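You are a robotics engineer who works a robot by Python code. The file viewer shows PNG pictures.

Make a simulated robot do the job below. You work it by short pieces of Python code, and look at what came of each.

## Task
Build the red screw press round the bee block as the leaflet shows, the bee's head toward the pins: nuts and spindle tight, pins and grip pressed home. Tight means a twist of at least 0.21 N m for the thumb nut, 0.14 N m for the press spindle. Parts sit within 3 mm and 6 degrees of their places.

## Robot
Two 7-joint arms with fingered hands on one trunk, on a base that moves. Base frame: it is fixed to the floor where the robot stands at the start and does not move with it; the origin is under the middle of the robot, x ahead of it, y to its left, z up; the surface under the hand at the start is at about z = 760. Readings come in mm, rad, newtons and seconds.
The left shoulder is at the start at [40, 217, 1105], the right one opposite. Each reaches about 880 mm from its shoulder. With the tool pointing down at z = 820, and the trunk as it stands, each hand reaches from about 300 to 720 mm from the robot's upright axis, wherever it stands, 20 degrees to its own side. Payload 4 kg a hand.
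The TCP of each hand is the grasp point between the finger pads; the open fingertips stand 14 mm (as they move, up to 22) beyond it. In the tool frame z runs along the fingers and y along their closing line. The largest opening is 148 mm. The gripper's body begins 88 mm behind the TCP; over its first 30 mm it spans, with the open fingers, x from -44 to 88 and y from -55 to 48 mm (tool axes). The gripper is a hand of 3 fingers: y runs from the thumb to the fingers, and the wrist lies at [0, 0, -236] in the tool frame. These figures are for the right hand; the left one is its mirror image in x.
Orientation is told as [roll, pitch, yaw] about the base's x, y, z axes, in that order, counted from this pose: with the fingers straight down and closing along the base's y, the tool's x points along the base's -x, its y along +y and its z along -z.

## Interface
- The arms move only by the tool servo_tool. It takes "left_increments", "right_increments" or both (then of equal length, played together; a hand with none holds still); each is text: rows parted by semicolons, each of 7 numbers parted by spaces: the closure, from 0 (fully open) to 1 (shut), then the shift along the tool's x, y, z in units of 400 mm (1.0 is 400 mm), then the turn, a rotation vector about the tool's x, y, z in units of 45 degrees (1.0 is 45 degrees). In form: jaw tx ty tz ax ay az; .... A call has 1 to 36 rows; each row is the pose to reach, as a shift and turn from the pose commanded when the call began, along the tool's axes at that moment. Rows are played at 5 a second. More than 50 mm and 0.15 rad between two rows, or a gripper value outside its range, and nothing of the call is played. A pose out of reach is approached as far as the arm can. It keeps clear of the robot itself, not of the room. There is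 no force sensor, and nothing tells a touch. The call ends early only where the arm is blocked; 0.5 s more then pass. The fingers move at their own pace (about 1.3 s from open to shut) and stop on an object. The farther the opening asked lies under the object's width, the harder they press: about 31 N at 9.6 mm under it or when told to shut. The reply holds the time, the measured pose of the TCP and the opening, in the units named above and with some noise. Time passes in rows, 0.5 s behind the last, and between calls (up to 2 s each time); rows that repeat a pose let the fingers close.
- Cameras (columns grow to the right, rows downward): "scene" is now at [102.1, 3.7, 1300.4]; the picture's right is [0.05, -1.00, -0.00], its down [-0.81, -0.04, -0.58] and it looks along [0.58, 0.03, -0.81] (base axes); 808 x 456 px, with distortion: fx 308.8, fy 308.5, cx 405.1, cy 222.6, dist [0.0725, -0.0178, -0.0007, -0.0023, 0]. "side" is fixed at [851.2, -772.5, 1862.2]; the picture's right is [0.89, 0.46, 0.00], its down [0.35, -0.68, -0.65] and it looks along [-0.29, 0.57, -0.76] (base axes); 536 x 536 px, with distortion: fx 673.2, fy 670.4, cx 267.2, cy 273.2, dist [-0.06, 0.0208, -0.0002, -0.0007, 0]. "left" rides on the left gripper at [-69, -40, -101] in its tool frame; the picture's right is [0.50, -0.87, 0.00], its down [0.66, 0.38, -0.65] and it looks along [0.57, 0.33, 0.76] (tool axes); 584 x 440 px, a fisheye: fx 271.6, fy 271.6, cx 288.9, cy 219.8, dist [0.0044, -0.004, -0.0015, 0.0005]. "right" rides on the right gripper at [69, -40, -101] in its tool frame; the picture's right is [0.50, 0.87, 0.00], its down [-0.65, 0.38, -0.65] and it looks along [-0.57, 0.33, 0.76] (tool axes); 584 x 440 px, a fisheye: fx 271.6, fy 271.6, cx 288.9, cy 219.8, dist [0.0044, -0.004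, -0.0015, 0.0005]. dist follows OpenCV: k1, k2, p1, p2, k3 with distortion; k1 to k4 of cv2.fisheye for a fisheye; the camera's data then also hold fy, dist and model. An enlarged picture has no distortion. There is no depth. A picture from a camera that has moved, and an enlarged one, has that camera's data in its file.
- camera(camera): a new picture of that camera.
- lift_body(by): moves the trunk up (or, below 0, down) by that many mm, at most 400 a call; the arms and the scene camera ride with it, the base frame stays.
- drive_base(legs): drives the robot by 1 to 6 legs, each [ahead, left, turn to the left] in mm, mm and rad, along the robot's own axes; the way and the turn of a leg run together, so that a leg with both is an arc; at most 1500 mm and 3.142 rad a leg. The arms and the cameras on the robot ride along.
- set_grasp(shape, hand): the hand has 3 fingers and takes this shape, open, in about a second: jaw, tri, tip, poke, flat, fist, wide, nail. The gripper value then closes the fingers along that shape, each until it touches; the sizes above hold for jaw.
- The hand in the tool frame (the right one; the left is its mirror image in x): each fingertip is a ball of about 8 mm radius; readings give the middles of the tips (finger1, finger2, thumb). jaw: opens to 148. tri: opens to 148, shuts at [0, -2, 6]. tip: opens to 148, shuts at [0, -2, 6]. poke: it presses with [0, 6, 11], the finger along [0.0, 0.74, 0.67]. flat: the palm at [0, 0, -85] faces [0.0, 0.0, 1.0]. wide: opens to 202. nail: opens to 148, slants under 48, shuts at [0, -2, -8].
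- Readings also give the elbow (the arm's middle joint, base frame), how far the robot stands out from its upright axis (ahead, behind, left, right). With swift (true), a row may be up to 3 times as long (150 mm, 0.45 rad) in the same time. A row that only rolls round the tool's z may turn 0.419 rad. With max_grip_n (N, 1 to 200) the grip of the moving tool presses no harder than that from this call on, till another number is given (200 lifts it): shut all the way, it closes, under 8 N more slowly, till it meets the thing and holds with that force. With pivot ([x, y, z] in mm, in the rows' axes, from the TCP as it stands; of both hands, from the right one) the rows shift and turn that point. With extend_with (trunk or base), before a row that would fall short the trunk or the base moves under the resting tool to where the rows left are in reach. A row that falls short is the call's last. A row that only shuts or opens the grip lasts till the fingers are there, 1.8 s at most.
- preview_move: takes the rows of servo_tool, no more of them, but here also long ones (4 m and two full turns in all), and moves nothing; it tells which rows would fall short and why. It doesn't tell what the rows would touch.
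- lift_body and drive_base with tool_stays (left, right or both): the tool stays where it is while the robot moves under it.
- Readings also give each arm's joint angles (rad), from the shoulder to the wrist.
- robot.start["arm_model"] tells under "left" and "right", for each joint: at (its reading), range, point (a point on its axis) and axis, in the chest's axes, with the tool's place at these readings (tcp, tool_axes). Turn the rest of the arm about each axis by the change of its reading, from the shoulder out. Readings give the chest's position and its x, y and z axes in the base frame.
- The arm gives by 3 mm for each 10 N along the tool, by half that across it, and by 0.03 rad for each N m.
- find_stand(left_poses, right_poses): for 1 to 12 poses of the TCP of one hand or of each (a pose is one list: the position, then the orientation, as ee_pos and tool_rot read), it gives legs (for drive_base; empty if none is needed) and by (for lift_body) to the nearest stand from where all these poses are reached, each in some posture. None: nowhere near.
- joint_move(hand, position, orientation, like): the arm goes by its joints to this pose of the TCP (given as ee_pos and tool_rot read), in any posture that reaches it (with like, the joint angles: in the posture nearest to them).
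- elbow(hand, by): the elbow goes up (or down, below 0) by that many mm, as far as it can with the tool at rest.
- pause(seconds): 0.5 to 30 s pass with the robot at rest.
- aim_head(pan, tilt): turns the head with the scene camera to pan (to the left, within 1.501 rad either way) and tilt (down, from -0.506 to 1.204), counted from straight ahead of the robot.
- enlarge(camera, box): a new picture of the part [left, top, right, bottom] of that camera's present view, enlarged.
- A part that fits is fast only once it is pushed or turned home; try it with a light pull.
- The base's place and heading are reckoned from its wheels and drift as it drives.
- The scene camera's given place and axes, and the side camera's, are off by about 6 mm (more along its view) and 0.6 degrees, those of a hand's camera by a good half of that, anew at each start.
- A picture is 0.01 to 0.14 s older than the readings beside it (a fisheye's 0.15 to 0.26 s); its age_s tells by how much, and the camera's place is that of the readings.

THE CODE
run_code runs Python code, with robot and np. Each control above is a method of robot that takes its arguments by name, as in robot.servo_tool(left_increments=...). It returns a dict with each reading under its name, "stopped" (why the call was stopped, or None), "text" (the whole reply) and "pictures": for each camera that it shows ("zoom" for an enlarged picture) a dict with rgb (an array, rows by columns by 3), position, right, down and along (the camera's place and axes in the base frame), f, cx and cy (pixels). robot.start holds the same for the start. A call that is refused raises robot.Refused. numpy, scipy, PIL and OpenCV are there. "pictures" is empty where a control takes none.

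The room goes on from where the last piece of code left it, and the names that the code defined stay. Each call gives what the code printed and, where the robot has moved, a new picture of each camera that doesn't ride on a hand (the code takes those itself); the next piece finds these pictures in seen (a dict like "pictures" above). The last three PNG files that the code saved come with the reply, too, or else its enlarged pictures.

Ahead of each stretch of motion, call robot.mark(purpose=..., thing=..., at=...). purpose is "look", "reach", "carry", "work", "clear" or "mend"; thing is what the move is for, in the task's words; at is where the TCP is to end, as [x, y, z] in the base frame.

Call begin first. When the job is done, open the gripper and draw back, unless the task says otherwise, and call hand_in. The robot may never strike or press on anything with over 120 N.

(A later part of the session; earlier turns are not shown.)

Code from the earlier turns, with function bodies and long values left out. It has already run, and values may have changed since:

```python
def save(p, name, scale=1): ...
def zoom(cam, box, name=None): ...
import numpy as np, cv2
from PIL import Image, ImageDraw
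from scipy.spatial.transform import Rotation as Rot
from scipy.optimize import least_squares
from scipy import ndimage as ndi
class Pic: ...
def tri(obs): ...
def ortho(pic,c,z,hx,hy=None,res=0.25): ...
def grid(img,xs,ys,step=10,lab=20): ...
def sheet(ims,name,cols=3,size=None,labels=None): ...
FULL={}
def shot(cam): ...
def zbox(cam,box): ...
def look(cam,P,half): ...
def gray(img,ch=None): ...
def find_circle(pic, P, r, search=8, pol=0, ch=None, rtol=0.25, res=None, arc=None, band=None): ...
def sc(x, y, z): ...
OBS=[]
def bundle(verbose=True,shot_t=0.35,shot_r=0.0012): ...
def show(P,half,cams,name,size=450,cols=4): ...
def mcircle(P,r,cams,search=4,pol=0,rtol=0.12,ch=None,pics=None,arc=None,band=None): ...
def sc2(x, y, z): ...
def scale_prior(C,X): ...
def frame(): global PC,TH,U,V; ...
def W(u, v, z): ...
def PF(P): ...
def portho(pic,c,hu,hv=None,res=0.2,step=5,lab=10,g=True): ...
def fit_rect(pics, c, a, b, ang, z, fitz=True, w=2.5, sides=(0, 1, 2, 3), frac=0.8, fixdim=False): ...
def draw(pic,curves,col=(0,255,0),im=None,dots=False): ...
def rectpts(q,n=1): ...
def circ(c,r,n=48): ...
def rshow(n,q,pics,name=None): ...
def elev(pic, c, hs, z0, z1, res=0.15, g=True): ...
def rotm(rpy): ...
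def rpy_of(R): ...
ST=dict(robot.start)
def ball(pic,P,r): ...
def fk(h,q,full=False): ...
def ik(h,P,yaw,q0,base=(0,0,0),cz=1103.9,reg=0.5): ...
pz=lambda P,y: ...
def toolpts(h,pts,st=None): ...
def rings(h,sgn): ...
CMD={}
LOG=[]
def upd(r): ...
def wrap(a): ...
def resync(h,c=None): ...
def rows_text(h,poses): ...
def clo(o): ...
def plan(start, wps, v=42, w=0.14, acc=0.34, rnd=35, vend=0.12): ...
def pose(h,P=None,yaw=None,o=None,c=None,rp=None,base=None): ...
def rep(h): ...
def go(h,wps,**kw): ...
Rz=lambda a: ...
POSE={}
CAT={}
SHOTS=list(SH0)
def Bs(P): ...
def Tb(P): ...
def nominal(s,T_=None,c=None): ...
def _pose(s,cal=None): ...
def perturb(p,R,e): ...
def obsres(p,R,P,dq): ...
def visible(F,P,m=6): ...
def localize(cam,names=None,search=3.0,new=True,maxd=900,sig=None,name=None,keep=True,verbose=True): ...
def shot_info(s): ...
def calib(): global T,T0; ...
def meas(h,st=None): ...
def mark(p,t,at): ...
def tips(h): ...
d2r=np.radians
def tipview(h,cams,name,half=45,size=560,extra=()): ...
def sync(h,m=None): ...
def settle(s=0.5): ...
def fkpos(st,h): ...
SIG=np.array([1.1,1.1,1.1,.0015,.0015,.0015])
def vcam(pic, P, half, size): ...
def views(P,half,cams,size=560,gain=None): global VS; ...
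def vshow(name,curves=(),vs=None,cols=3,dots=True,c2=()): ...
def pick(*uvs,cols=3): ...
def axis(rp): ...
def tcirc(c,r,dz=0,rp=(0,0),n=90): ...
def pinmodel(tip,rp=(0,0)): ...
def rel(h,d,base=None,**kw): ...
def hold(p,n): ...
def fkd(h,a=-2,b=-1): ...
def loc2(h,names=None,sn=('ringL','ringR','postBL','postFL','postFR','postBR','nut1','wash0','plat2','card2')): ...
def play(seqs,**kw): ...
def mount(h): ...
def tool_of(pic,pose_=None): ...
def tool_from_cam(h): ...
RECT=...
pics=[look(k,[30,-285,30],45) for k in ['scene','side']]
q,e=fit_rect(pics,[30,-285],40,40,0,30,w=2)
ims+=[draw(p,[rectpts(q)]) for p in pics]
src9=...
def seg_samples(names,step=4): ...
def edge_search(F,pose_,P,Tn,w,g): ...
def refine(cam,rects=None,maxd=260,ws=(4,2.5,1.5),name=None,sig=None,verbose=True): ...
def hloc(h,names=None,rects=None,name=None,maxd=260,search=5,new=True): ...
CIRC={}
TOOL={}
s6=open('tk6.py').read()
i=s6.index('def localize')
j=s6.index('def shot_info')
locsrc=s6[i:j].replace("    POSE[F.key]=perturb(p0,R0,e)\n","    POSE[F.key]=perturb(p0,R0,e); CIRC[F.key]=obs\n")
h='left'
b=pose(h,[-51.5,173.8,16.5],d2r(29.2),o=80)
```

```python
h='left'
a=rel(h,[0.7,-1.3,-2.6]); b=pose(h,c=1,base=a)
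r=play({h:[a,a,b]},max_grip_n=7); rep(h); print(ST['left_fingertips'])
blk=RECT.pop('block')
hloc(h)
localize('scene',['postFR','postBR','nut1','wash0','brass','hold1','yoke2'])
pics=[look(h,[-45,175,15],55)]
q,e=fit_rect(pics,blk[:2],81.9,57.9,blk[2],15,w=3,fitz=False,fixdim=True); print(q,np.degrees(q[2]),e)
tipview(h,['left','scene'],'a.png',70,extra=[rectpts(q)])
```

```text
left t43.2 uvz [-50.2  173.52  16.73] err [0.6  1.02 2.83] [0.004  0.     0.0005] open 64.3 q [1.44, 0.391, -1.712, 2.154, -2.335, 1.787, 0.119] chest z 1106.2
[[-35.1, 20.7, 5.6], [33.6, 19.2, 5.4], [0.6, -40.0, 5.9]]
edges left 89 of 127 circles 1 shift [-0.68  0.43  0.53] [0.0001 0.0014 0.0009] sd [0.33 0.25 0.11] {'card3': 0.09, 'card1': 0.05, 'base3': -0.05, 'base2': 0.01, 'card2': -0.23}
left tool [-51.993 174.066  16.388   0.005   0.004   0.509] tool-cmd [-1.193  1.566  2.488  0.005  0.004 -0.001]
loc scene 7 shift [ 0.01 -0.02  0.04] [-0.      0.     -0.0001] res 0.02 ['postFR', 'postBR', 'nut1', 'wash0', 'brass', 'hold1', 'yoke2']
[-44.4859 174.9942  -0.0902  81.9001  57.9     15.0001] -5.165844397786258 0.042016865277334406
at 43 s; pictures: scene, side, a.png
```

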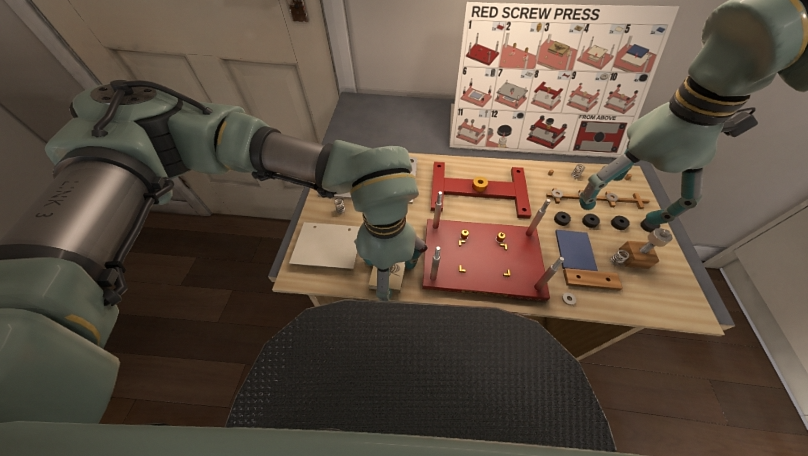

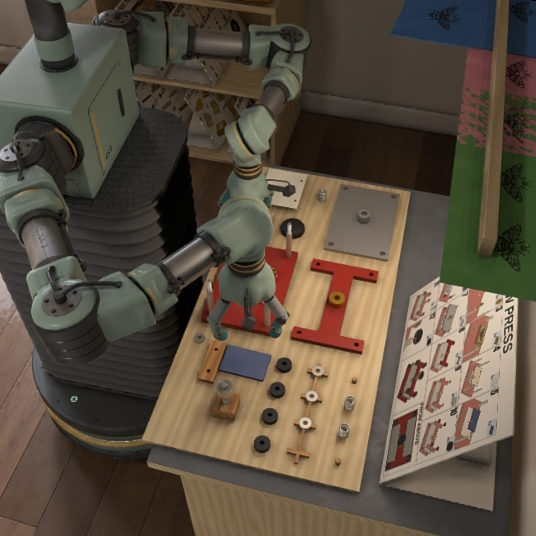

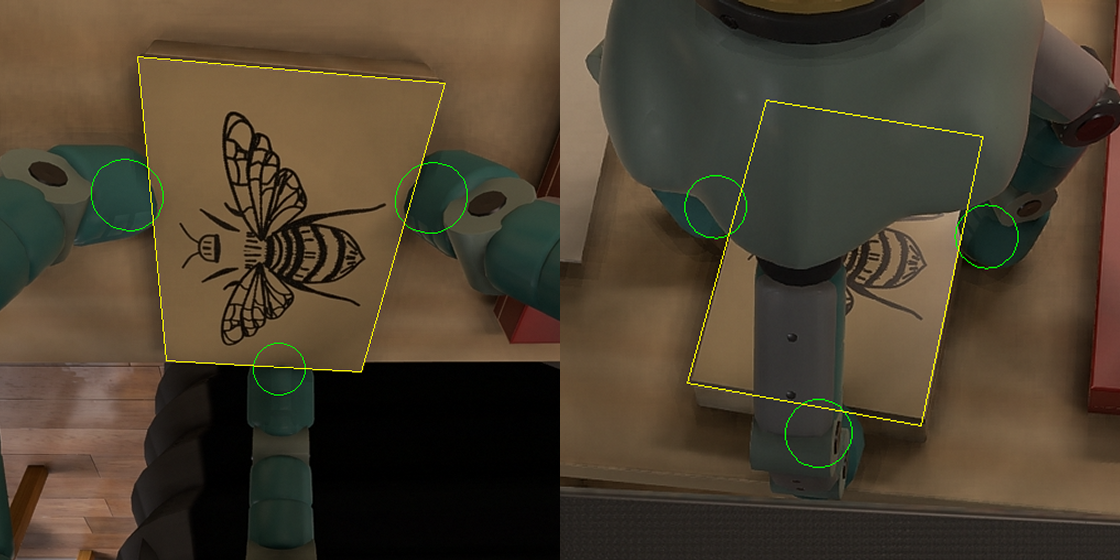

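```python
def inhand(tool,P,ang):
    return dict(d=rotm(tool[3:]).T@(np.asarray(P)-tool[:3]),da=ang-tool[5])
def objpose(tool,g): return tool[:3]+rotm(tool[3:])@g['d'],tool[5]+g['da']
def toolfor(g,P,ang,rp=(0,0)):
    y=ang-g['da']; return np.asarray(P,float)-rotm([rp[0],rp[1],y])@g['d'],y
h='left'
G=inhand(TOOL[h],[q[0],q[1],15],q[2]); print(G)
sync(h,TOOL[h])
P,y=toolfor(G,[-8,0,42],d2r(-90),TOOL[h][3:5]); print(P,np.degrees(y))
mark('carry','bee block',P-[0,0,11])
y0=CMD[h][5]
s1=plan(CMD[h],[rel(h,[0,0,10])],v=8,vend=1,acc=0.5)
s2=plan(s1[-1],[pose(h,[-50,172,155],y0-0.3),pose(h,[P[0],P[1]+4,155],y+0.1),pose(h,[P[0],P[1],105],y),pose(h,P,y)],rnd=30,v=36)
r=play({h:s1+s2}); rep(h); print(ST['left_fingertips'])
hloc(h,name='b.png')
localize('scene',['postFR','postBR','nut1','wash0','brass','hold1','yoke2','card1','plat1'])
Pb,ab=objpose(TOOL[h],G); print(Pb,np.degrees(ab))
pics=[look(h,Pb,55),look('scene',Pb,55)]
q,e=fit_rect(pics,Pb,81.9,57.9,ab,Pb[2],w=2,fixdim=True); print(q,np.degrees(q[2]),e)
views(Pb,58,['left','scene'],800); vshow('a.png',[rectpts(q)],dots=False)
```

```text
{'d': array([-7.0132, -2.8521,  1.35  ]), 'da': np.float64(-0.5988603296857474)}
[-9.5999  7.3929 43.3883] -55.687830591193624
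left t47.6 uvz [-7.18  6.03 44.33] err [ 2.42 -1.36  0.94] [-0.003  0.001  0.002] open 64.0 q [1.618, -0.082, -1.798, 1.644, -2.014, 1.59, -1.339] chest z 1106.4
[[-35.9, 19.7, 5.9], [32.7, 19.7, 6.4], [0.6, -40.0, 5.9]]
edges left 66 of 134 circles 2 shift [-1.21 -1.51  1.4 ] [0.0031 0.002  0.0005] sd [0.22 0.28 0.13] {'base3': -0.05, 'base2': 0.03}
left tool [-8.907  6.072 45.141 -0.001  0.003 -0.969] tool-cmd [ 0.693 -1.321  1.753 -0.001  0.003  0.002]
loc scene 9 shift [0.01 0.09 0.  ] [-0.0001  0.     -0.    ] res 0.03 
[-7.294  -1.3227 43.7767] -89.85907688041557
[-7.4657 -2.5125 -1.5719 81.9001 57.9001 43.9789] -90.06149926472429 0.10520290642231905
at 48 s; pictures: scene, side, b.png, a.png
```

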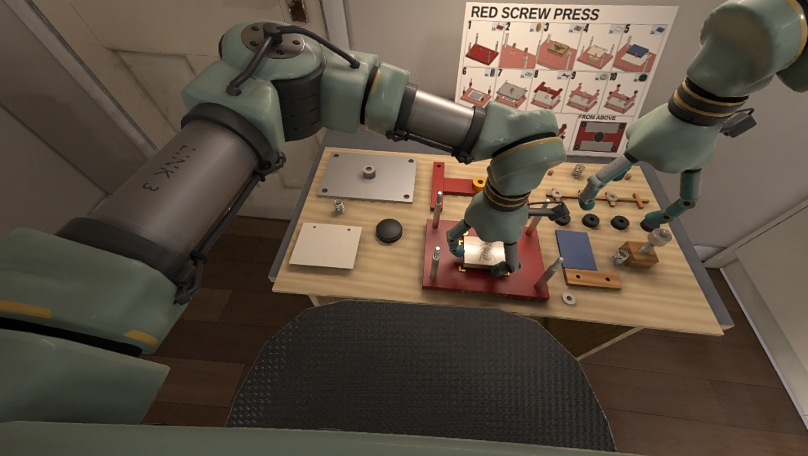

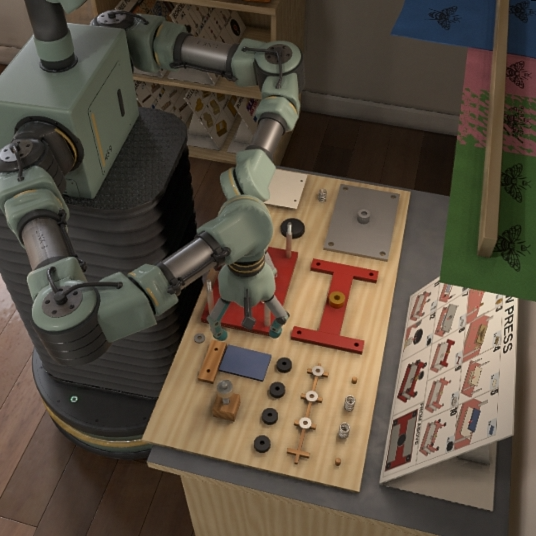

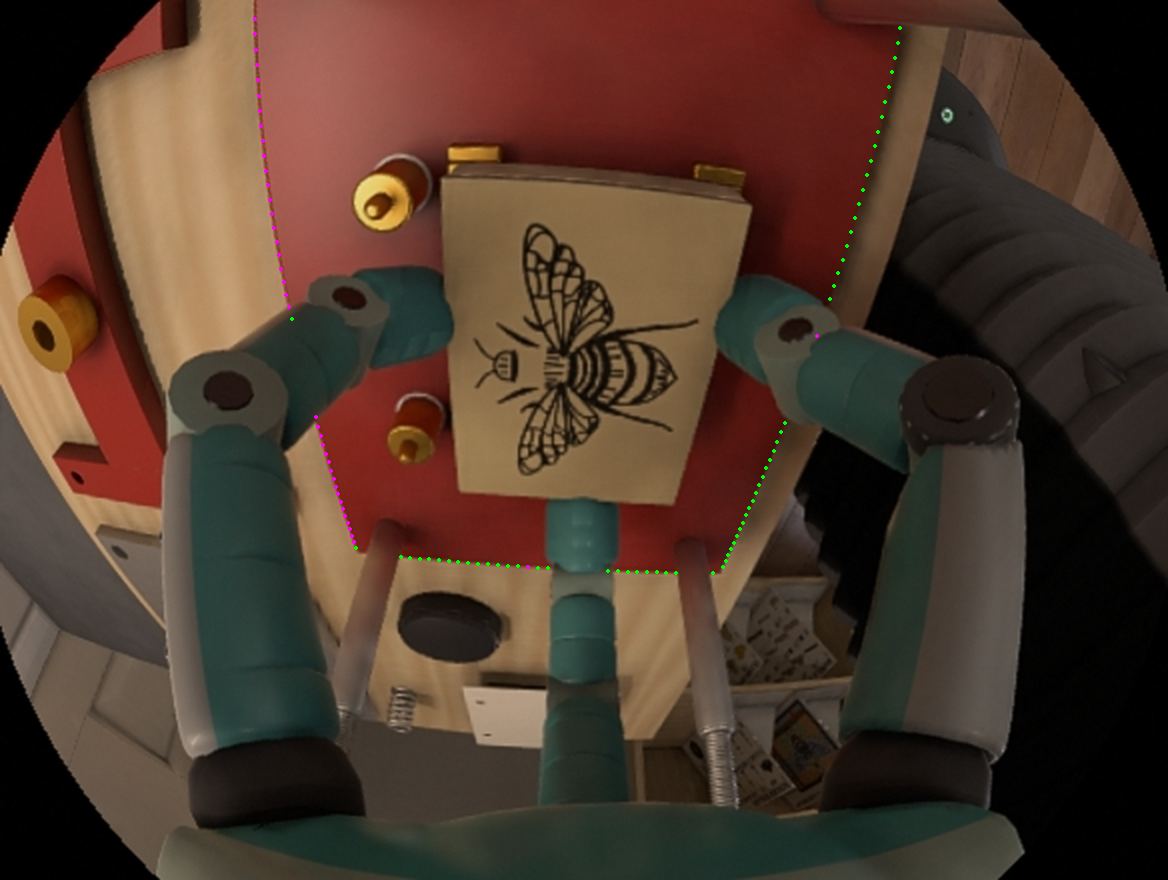

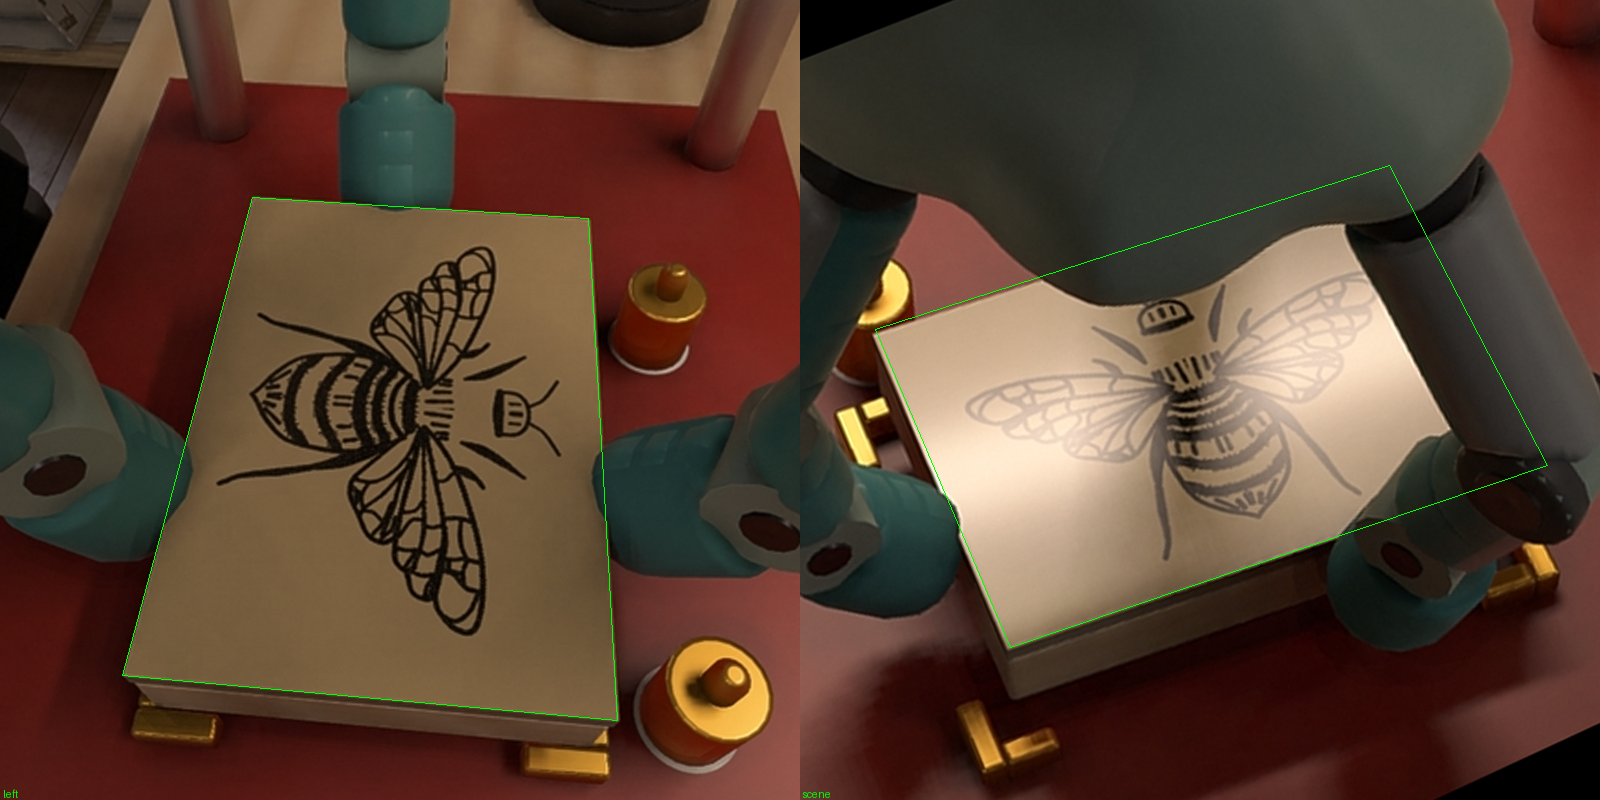

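```python
BR=[]
for sv in (1,-1):
    for uc,us in ((19.5,23.5),(-35.5,-39.5)):
        BR.append(np.array([uc,sv*43.5,0,12,4,20.])); BR.append(np.array([us,sv*37.5,0,4,8,20.]))
def dense(c,step=0.5):
    c=np.array(c); return np.concatenate([np.linspace(c[i],c[i+1],int(np.linalg.norm(c[i+1]-c[i])/step)+2) for i in range(len(c)-1)])
PINM=pinmodel([38.02,35.01,37])+pinmodel([38.02,-34.99,37])
cur=[dense(rectpts(b)) for b in BR]+PINM+[dense(rectpts(RECT['base']))]
vs=[views([22,-38,24],22,['left'],520)[0],views([-36,-42,22],22,['left'],520)[0],views([38,35,26],22,['left'],520)[0],views([-36,42,26],22,['scene'],520)[0],views([22,40,28],22,['scene'],520)[0],views([70,-30,16],22,['left'],520)[0]]
vshow('a.png',cur,vs,c2=[dense(rectpts(q))])
```

```text
at 48 s; pictures: a.png
```

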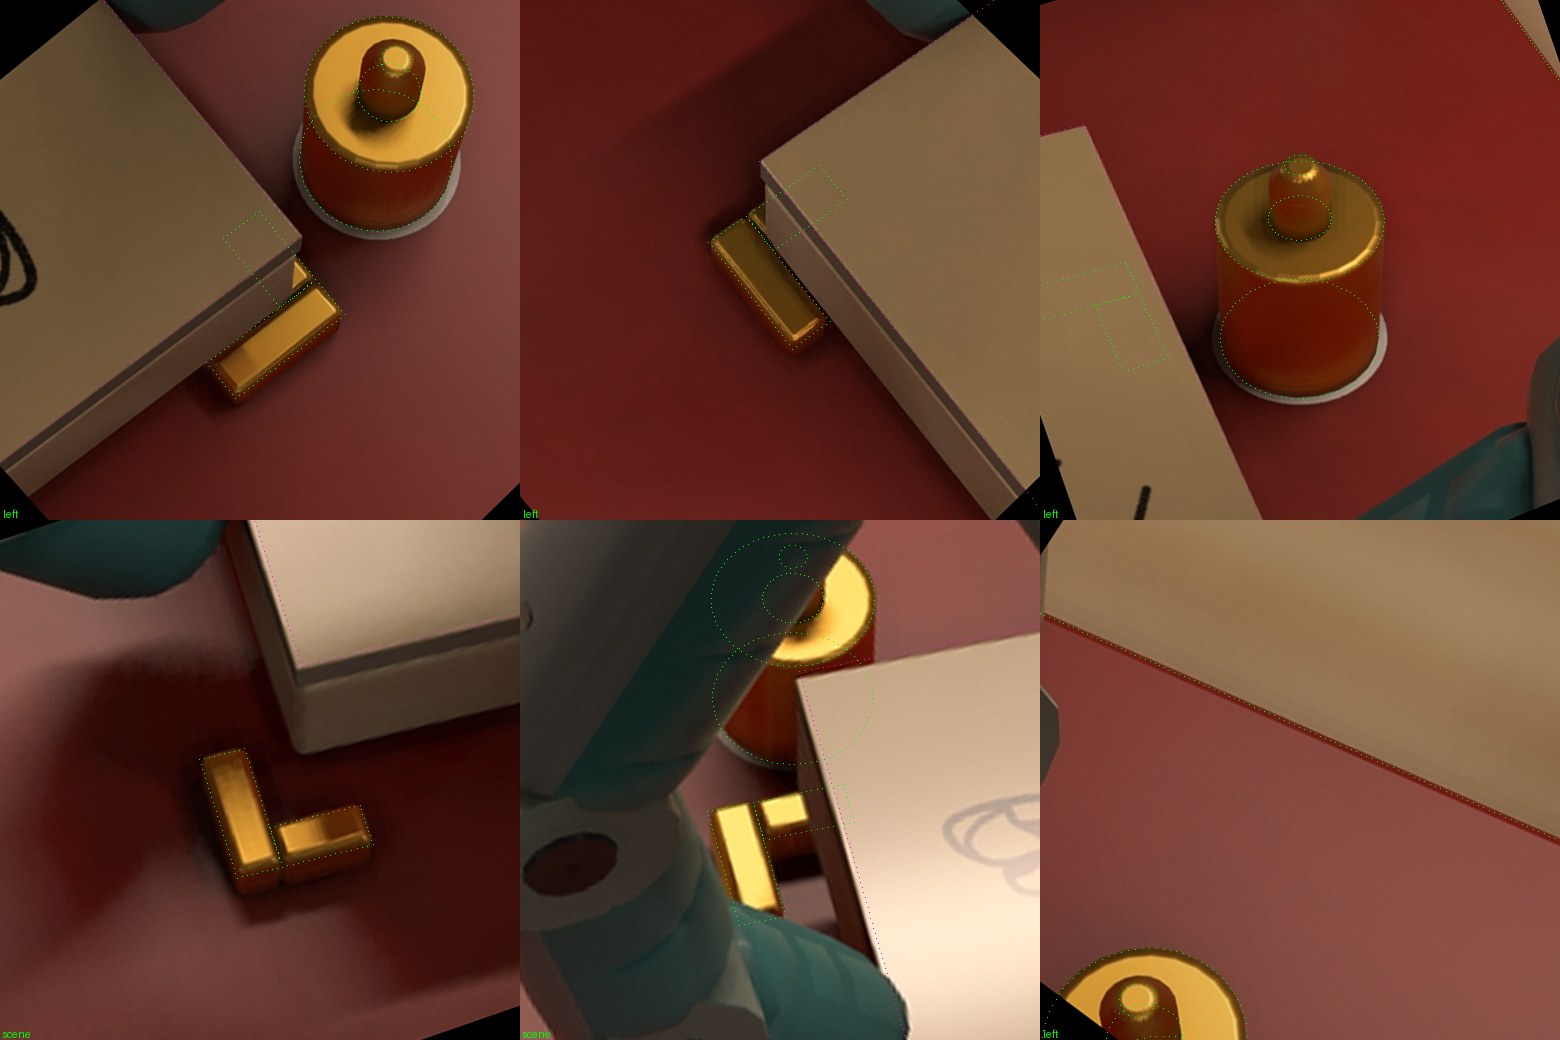

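```python
RECT['base']=np.array([0,0,0,149.9,219.9,15.8])
CAT['pinL']=dict(P=np.array([38.02,35.01,37]),r=1.15,pol=0); CAT['pinR']=dict(P=np.array([38.02,-34.99,37]),r=1.15,pol=0)
h='left'; Pb=np.array([-7.6,-2.3,43.8]); G=inhand(TOOL[h],Pb,q[2])
a=rel(h,[-0.4,2.3,-4]); b=rel(h,[0,0,-3.6],a)
mark('carry','bee block',[-9.5,7.4,36])
play({h:[a,b]}); rep(h)
def blockfit(h):
    Pb,ab=objpose(TOOL[h],G); print('by hand',Pb,np.degrees(ab))
    localize('scene',['postFR','postBR','nut1','wash0','brass','hold1','yoke2','card1','plat1'],verbose=False)
    pics=[look(h,Pb,55),look('scene',Pb,55)]
    q,e=fit_rect(pics,Pb,81.9,57.9,ab,Pb[2],w=2,fixdim=True); print('fit',q[[0,1,5]],np.degrees(q[2]),e)
    vs=[views([22,-38,24],22,['left'],520)[0],views([-36,-42,22],22,['left'],520)[0],views([-36,42,26],22,['scene'],520)[0]]
    vshow('a.png',cur,vs,c2=[dense(rectpts(q))]); return q
hloc(h); q=blockfit(h)
```

```text
left t48.3 uvz [-8.    8.69 36.13] err [ 2.   -1.01  0.34] [-0.003  0.001  0.002] open 64.0 q [1.606, -0.079, -1.808, 1.648, -2.025, 1.58, -1.333] chest z 1106.3
edges left 99 of 133 circles 1 shift [-0.89 -1.54  3.18] [ 0.0031 -0.0016 -0.0004] sd [0.23 0.26 0.17] {'base3': -0.07, 'base2': 0.04, 'base0': 0.06}
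left tool [-9.243  8.229 39.265  0.002  0.003 -0.971] tool-cmd [ 0.757 -1.464  3.476  0.002  0.003  0.001]
by hand [-7.9427 -0.1418 37.9102] -90.1246323300144
fit [-7.7705 -0.375  38.185 ] -90.12004460177674 0.12297403529374915
at 48 s; pictures: scene, side, a.png
```

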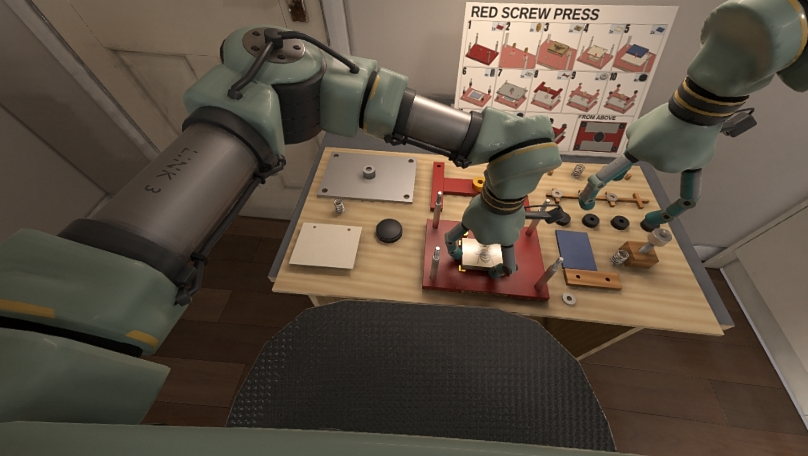

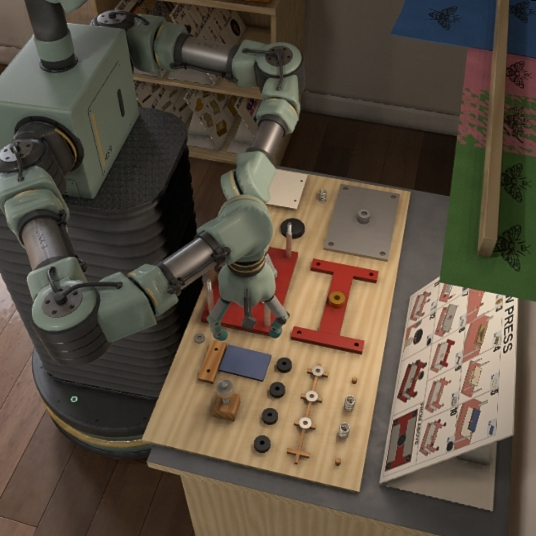

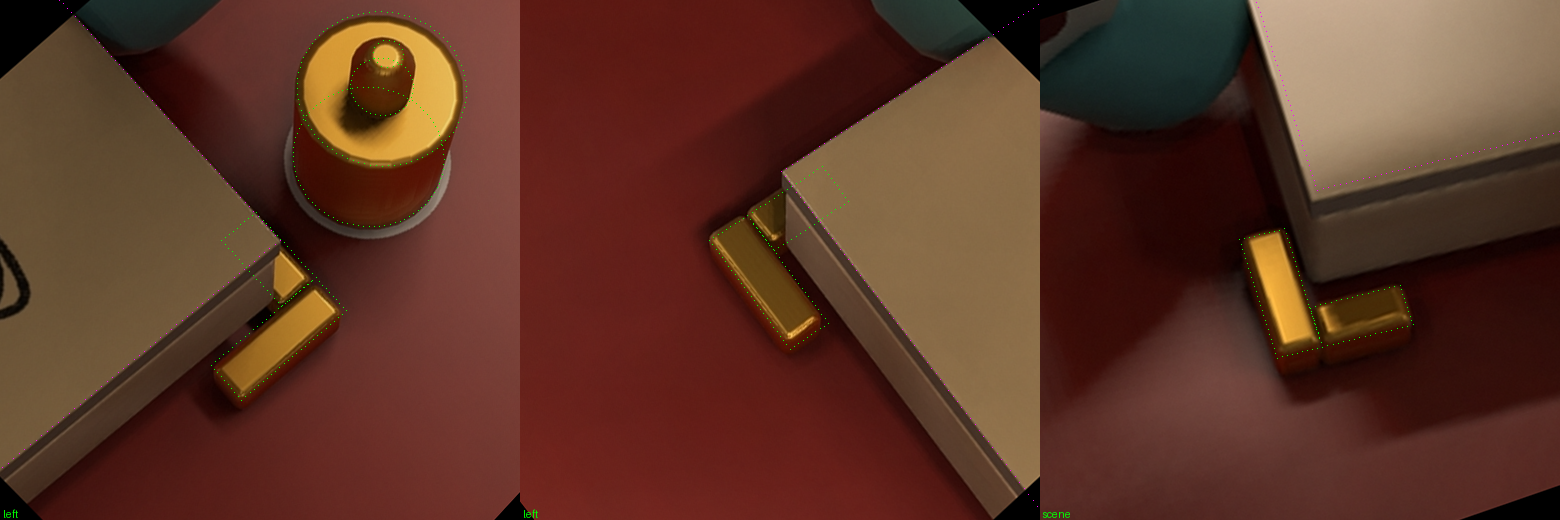

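```python
h='left'
mark('carry','bee block',[-9.5,7.4,32])
play({h:[rel(h,[0,0,-2.5]),rel(h,[0,0,-5]),rel(h,[0,0,-7.2])]}); rep(h); print(fkd(h))
hloc(h); q=blockfit(h)
```

```text
left t49.1 uvz [-7.21  9.43 32.53] err [ 2.79 -0.27  3.94] [ 0.    -0.002  0.001] open 64.1 q [1.595, -0.075, -1.799, 1.648, -2.042, 1.59, -1.339] chest z 1102.2
[-0.07 -0.83 -4.96]
edges left 90 of 133 circles 2 shift [-0.95 -1.17  1.3 ] [0.0044 0.0011 0.0008] sd [0.21 0.29 0.12] {'base3': -0.08, 'base2': 0.01, 'base0': 0.31}
left tool [-8.45   8.115 33.125  0.001  0.001 -0.971] tool-cmd [ 1.55  -1.578  4.536  0.001  0.001  0.001]
by hand [-7.152  -0.2588 31.7869] -90.14455090494381
fit [-7.4329 -1.1903 33.305 ] -90.46609736275646 0.14535018279447323
at 49 s; pictures: scene, side, a.png
```

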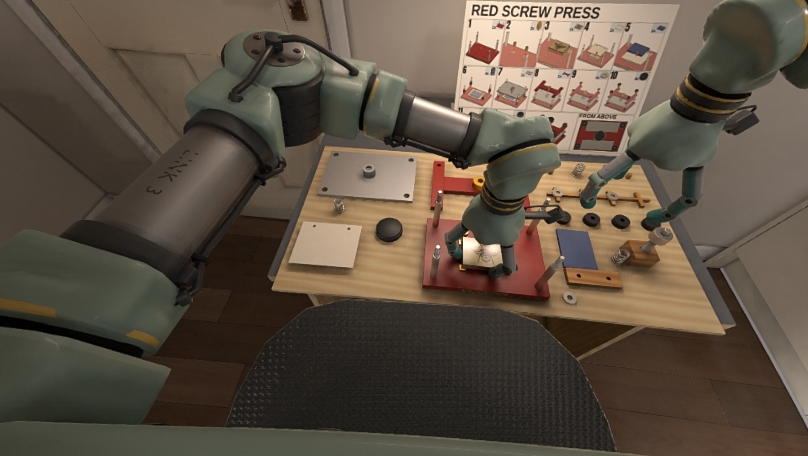

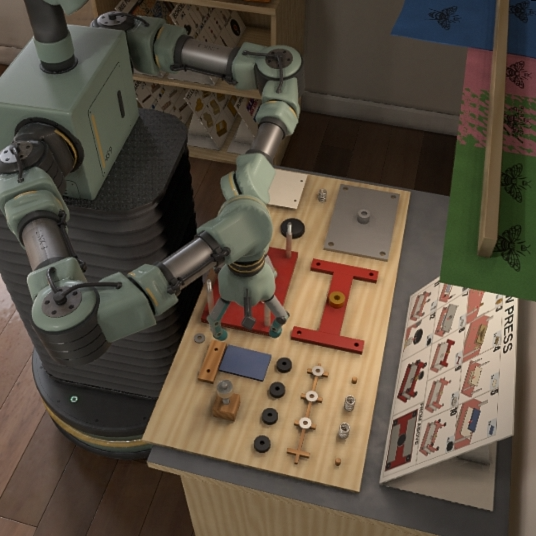

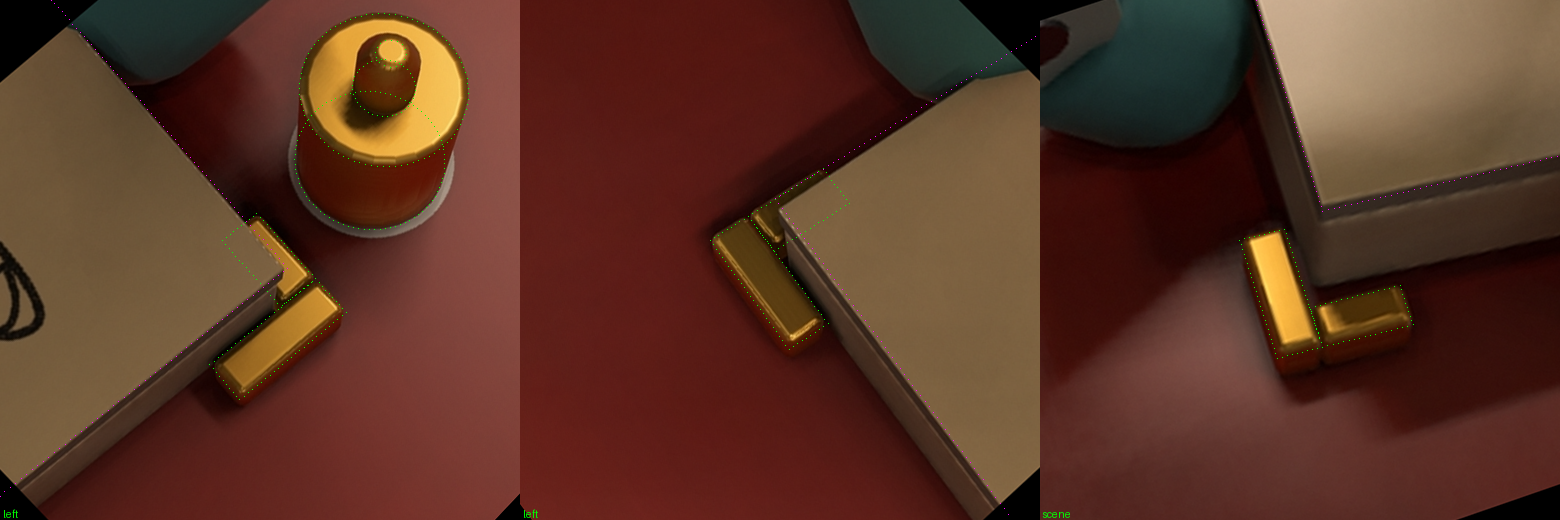

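```python
src10=r'''
def Rq(q): return Rot.from_rotvec([q[4],q[5],0]).as_matrix()@Rz(q[3])
def box_corners(q,a,b,dz=0): return [q[:3]+Rq(q)@[a/2*i,b/2*j,dz] for i,j in [(1,1),(1,-1),(-1,-1),(-1,1),(1,1)]]
def fit6(pics,q0,a,b,ws=(2.5,1.2,0.6),prior=(3,3,3,.05,.1,.1),skip=(),circles=()):
    # q: x,y,z of the top face's middle, yaw, tilt about u, tilt about v
    q=np.array(q0,float); q0=q.copy(); loc=[]
    C=[np.array([a/2*i,b/2*j,0]) for i,j in [(1,1),(1,-1),(-1,-1),(-1,1),(1,1)]]
    for k in range(4):
        L=np.linalg.norm(C[k+1]-C[k]); t=(C[k+1]-C[k])/L
        loc+=[(C[k]+t*s,t,k) for s in np.arange(2,L-1.9,2)]
    Pl=np.array([l[0] for l in loc]); Tl=np.array([l[1] for l in loc]); K=np.array([l[2] for l in loc])
    gs=[ndi.gaussian_filter(p.rgb.astype(np.float32),(0.8,0.8,0)) for p in pics]
    for w in ws:
        data=[]
        for i,(p,g) in enumerate(zip(pics,gs)):
            P=q[:3]+Pl@Rq(q).T; Tn=Tl@Rq(q).T; ps=p.pose(); ppm=p.f/np.linalg.norm(q[:3]-ps[0]); uv=p.proj(P); H,W_=g.shape[:2]
            uvm,ok=edge_search(p,ps,P,Tn,w*ppm,g); ok&=(uv[:,0]>4)&(uv[:,0]<W_-4)&(uv[:,1]>4)&(uv[:,1]<H-4)
            for (ii,k) in skip:
                if ii==i: ok&=K!=k
            data.append((ps[0],p.ray(uvm[ok])[1],ok))
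        def er(q):
            P=q[:3]+Pl@Rq(q).T; Tn=Tl@Rq(q).T; r=[]
            for p,d,ok in data:
                n=np.cross(d,Tn[ok]); n/=np.linalg.norm(n,axis=1)[:,None]; r.append(np.sum((P[ok]-p)*n,1))
            return np.concatenate(r)
        def f(q):
            r=er(q); fs=0.2*w; o=[np.sign(r)*fs*np.sqrt(np.log1p((r/fs)**2))/0.3,(q-q0)/prior]
            for pl,p,d in circles: v=q[:3]+Rq(q)@pl-p; o.append((v-d*(v@d))/0.06)
            return np.concatenate(o)
        o=least_squares(f,q); q=o.x
    r=er(q); sd=np.sqrt(np.diag(np.linalg.inv(o.jac.T@o.jac)))
    print('fit6',q[:3].round(2),np.degrees(q[3:]).round(2),'sd',sd[:3].round(2),np.degrees(sd[3:]).round(2),'n',(np.abs(r)<0.25).sum(),len(r))
    return q
'''
open('tk10.py','w').write(src10); exec(src10)
pics=[look(h,[-8,0,33],55),look('scene',[-8,0,33],55)]
q6=fit6(pics,[-7.5,-1,33,d2r(-90),0.05,0],81.9,57.9)
print(np.round(box_corners(q6,81.9,57.9,-15),1))
views([-8,0,30],58,['left','scene'],800); vshow('a.png',[box_corners(q6,81.9,57.9),box_corners(q6,81.9,57.9,-15)]+[rectpts(b) for b in BR],dots=False)
```

```text
fit6 [-7.63 -0.85 33.79] [-90.05   3.2   -0.68] sd [0.04 0.07 0.11] [0.09 0.18 0.18] n 167 172
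[[ 21.5 -40.9  16.9]
 [-36.4 -40.9  16.2]
 [-36.4  40.9  20.8]
 [ 21.5  40.8  21.4]
 [ 21.5 -40.9  16.9]]
at 49 s; pictures: a.png
```

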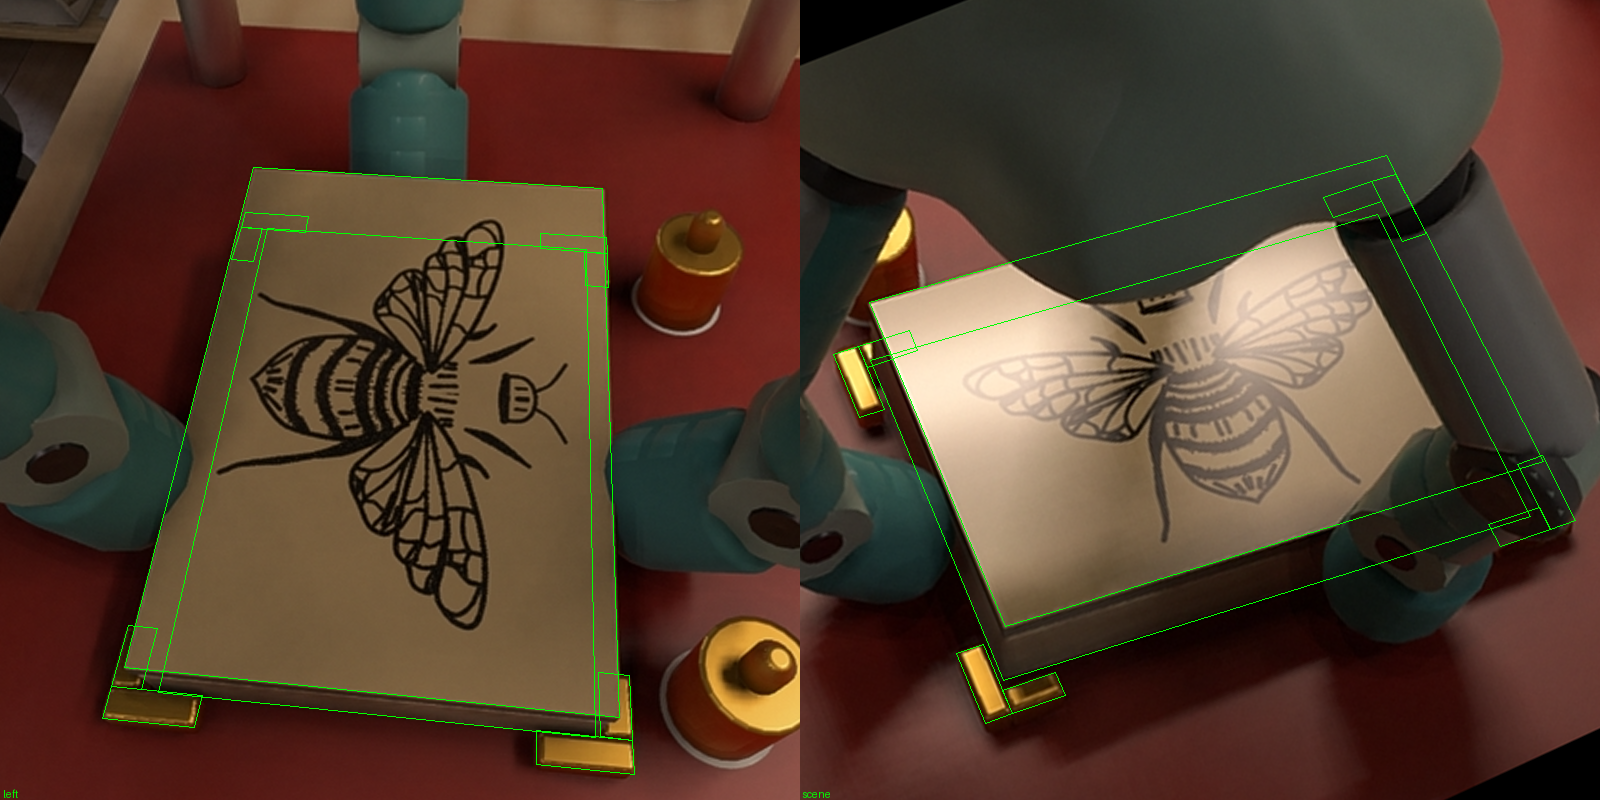

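```python
h='left'
mark('carry','bee block',[-9.5,7.4,31])
a=rel(h,[-0.9,-0.2,0.2]); b=rel(h,[0,0,-1.8],a)
play({h:[a,a,b]}); rep(h); print(fkd(h))
hloc(h); localize('scene',['postFR','postBR','nut1','wash0','brass','hold1','yoke2','card1','plat1'],verbose=False)
pics=[look(h,[-8,0,33],55),look('scene',[-8,0,33],55)]
q6=fit6(pics,[-8,-0.5,32.5,d2r(-90),0.03,0],81.9,57.9)
print(np.round(box_corners(q6,81.9,57.9,-15),1))
views([-8,0,30],58,['left','scene'],800); vshow('a.png',[box_corners(q6,81.9,57.9)],dots=False)
```

```text
left t50.0 uvz [-8.83  7.75 29.73] err [ 2.07 -1.74  2.74] [-0.005 -0.004  0.001] open 64.1 q [1.59, -0.077, -1.803, 1.646, -2.044, 1.587, -1.337] chest z 1102.3
[-0.69 -0.04 -2.89]
edges left 94 of 133 circles 2 shift [-0.13 -1.6   0.12] [0.0017 0.0014 0.0026] sd [0.2  0.27 0.12] {'base3': -0.05, 'base2': 0.03, 'base0': 0.29}
left tool [-9.15   7.965 30.108 -0.002  0.    -0.97 ] tool-cmd [ 1.75  -1.528  3.119 -0.002  0.     0.002]
fit6 [-7.98 -0.47 31.18] [-89.54   0.1    0.27] sd [0.04 0.06 0.1 ] [0.08 0.16 0.17] n 170 176
[[ 21.2 -41.2  16. ]
 [-36.7 -41.6  16.2]
 [-37.3  40.3  16.4]
 [ 20.6  40.7  16.1]
 [ 21.2 -41.2  16. ]]
at 50 s; pictures: scene, side, a.png
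```

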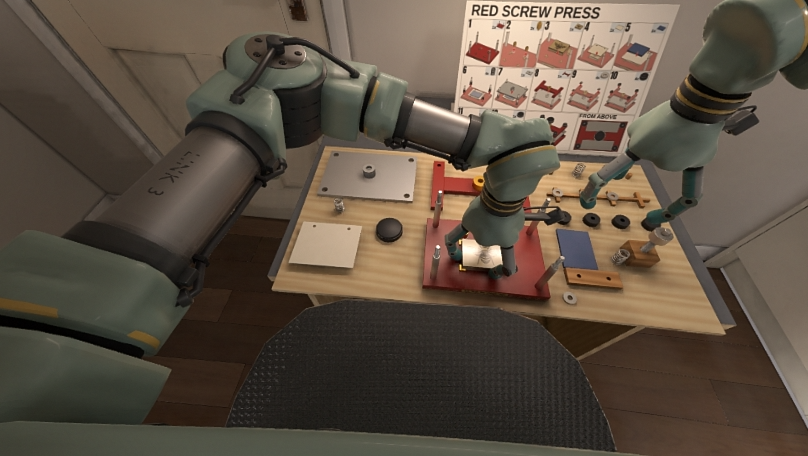

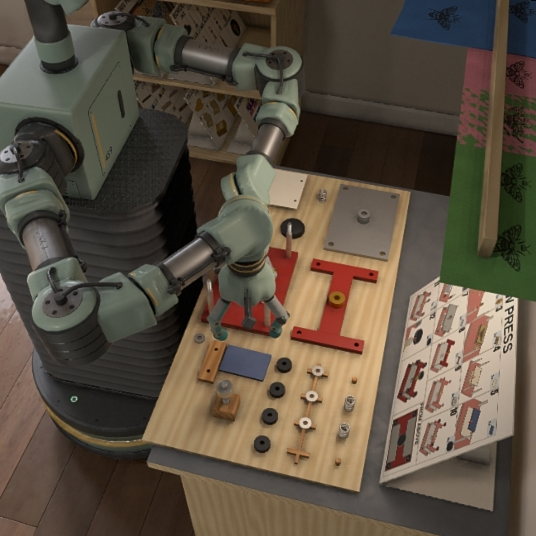

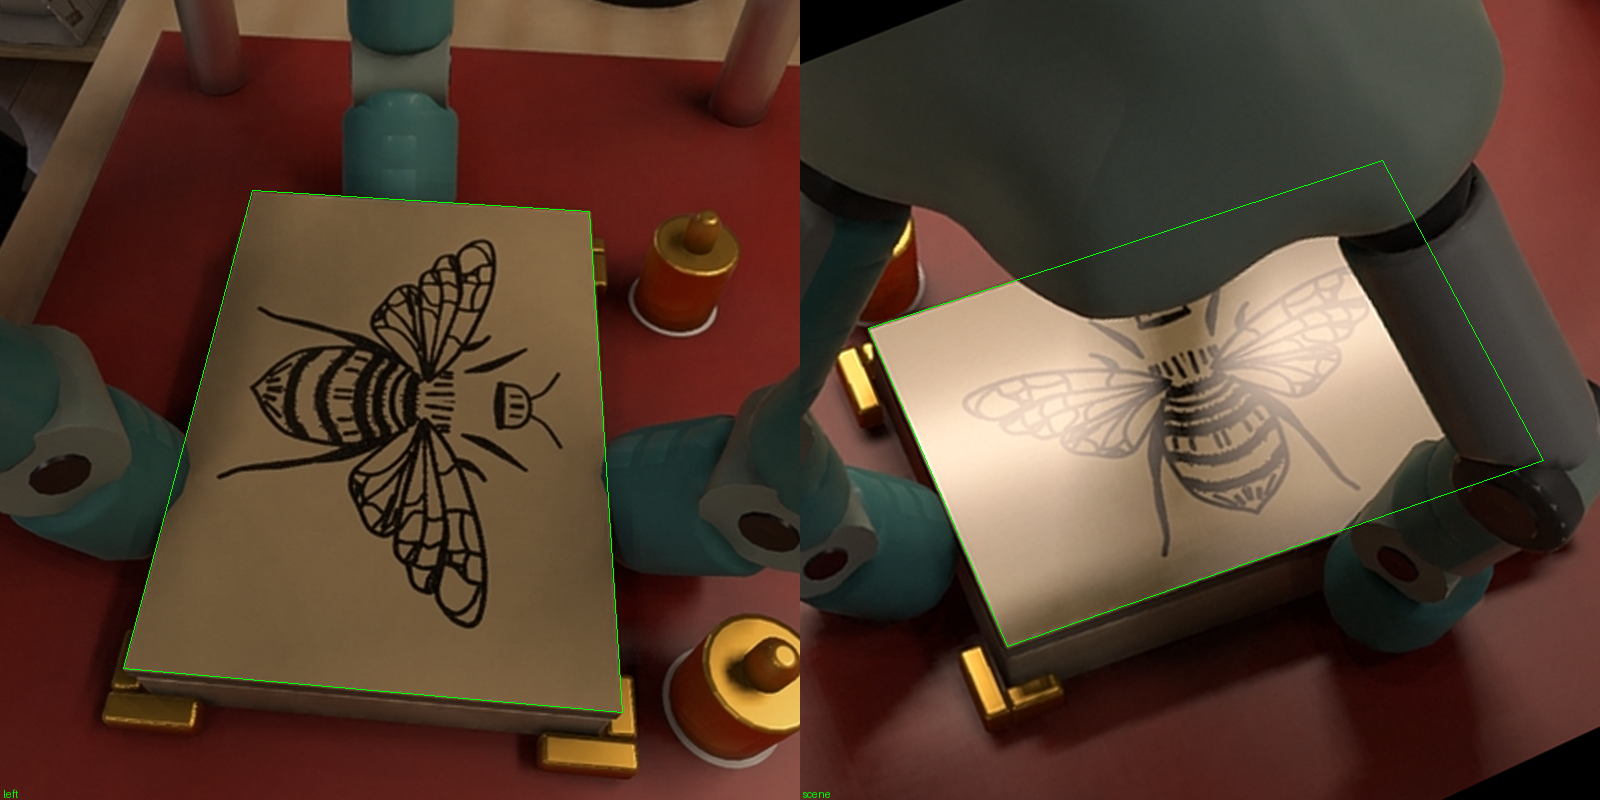

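```python
h='left'
RECT['block']=np.array([-8,-0.45,d2r(-89.55),81.9,57.9,31.])
mark('clear','bee block',[-9,8,150])
a=rel(h,[0,0,1],o=78)
play({h:[rel(h,[0,0,1]),a]})
CMD[h][:3]+=[1.0,-1.2,2.0]
mark('reach','card',[-5,304,19])
y=d2r(-60)
go(h,[pose(h,[-9,8,152],o=78),pose(h,[-5,304,152],y,o=128),pose(h,[-5,304,23],y,o=128)],rnd=40)
print(ST['left_fingertips'])
hloc(h,name='b.png'); calib(); TOOL[h]=tool_from_cam(h); print(TOOL[h])
localize('scene',['postFR','postBR','nut1','wash0','brass','hold1','yoke2','postFL','postBL'],verbose=False)
tipview(h,['left','scene','side'],'a.png',85,extra=[rectpts(RECT['card'])])
```

```text
left t54.9 uvz [ -3.26 304.14  20.03] err [ 1.74  0.14 -2.97] [0.002  0.003  0.0043] open 125.4 q [1.639, 0.719, -1.929, 2.107, -2.138, 1.52, -1.703] chest z 1103.1
[[-62.3, 35.8, 5.6], [61.9, 35.8, 6.6], [-0.8, -72.3, 6.0]]
edges left 59 of 153 circles 1 shift [-1.22  1.92  1.79] [ 0.0023 -0.0002  0.0021] sd [0.36 0.33 0.3 ] {'card1': -0.05, 'card2': 0.24, 'card0': 0.02}
left tool [ -3.185 307.112  21.902   0.005   0.005  -1.041] tool-cmd [ 1.815  3.112 -1.098  0.005  0.005  0.007]
scene [-7.3018  2.2577  0.8904  0.0055  0.0021 -0.0024] sd [0.5998 1.0989 1.4434 0.0003 0.0009 0.0012]
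left [-1.1412  2.0642  5.5016 -0.0025  0.0004 -0.0039] sd [0.4717 1.1772 1.371  0.0006 0.0011 0.0012]
right [-2.8873 -0.7933 -4.4727  0.0017  0.0013  0.0047] sd [0.5439 1.1709 1.3589 0.0004 0.001  0.0012]
T [422.3164  -9.3734 770.2321   0.2302] sd [0.419  0.4294 1.7321 0.0015] change [ 0.5437 -0.0471 -0.3349 -0.0007] chi 0.51 51
[ -2.9455 307.6533  21.2314   0.0049   0.0039  -1.0403]
at 55 s; pictures: scene, side, b.png, a.png
```

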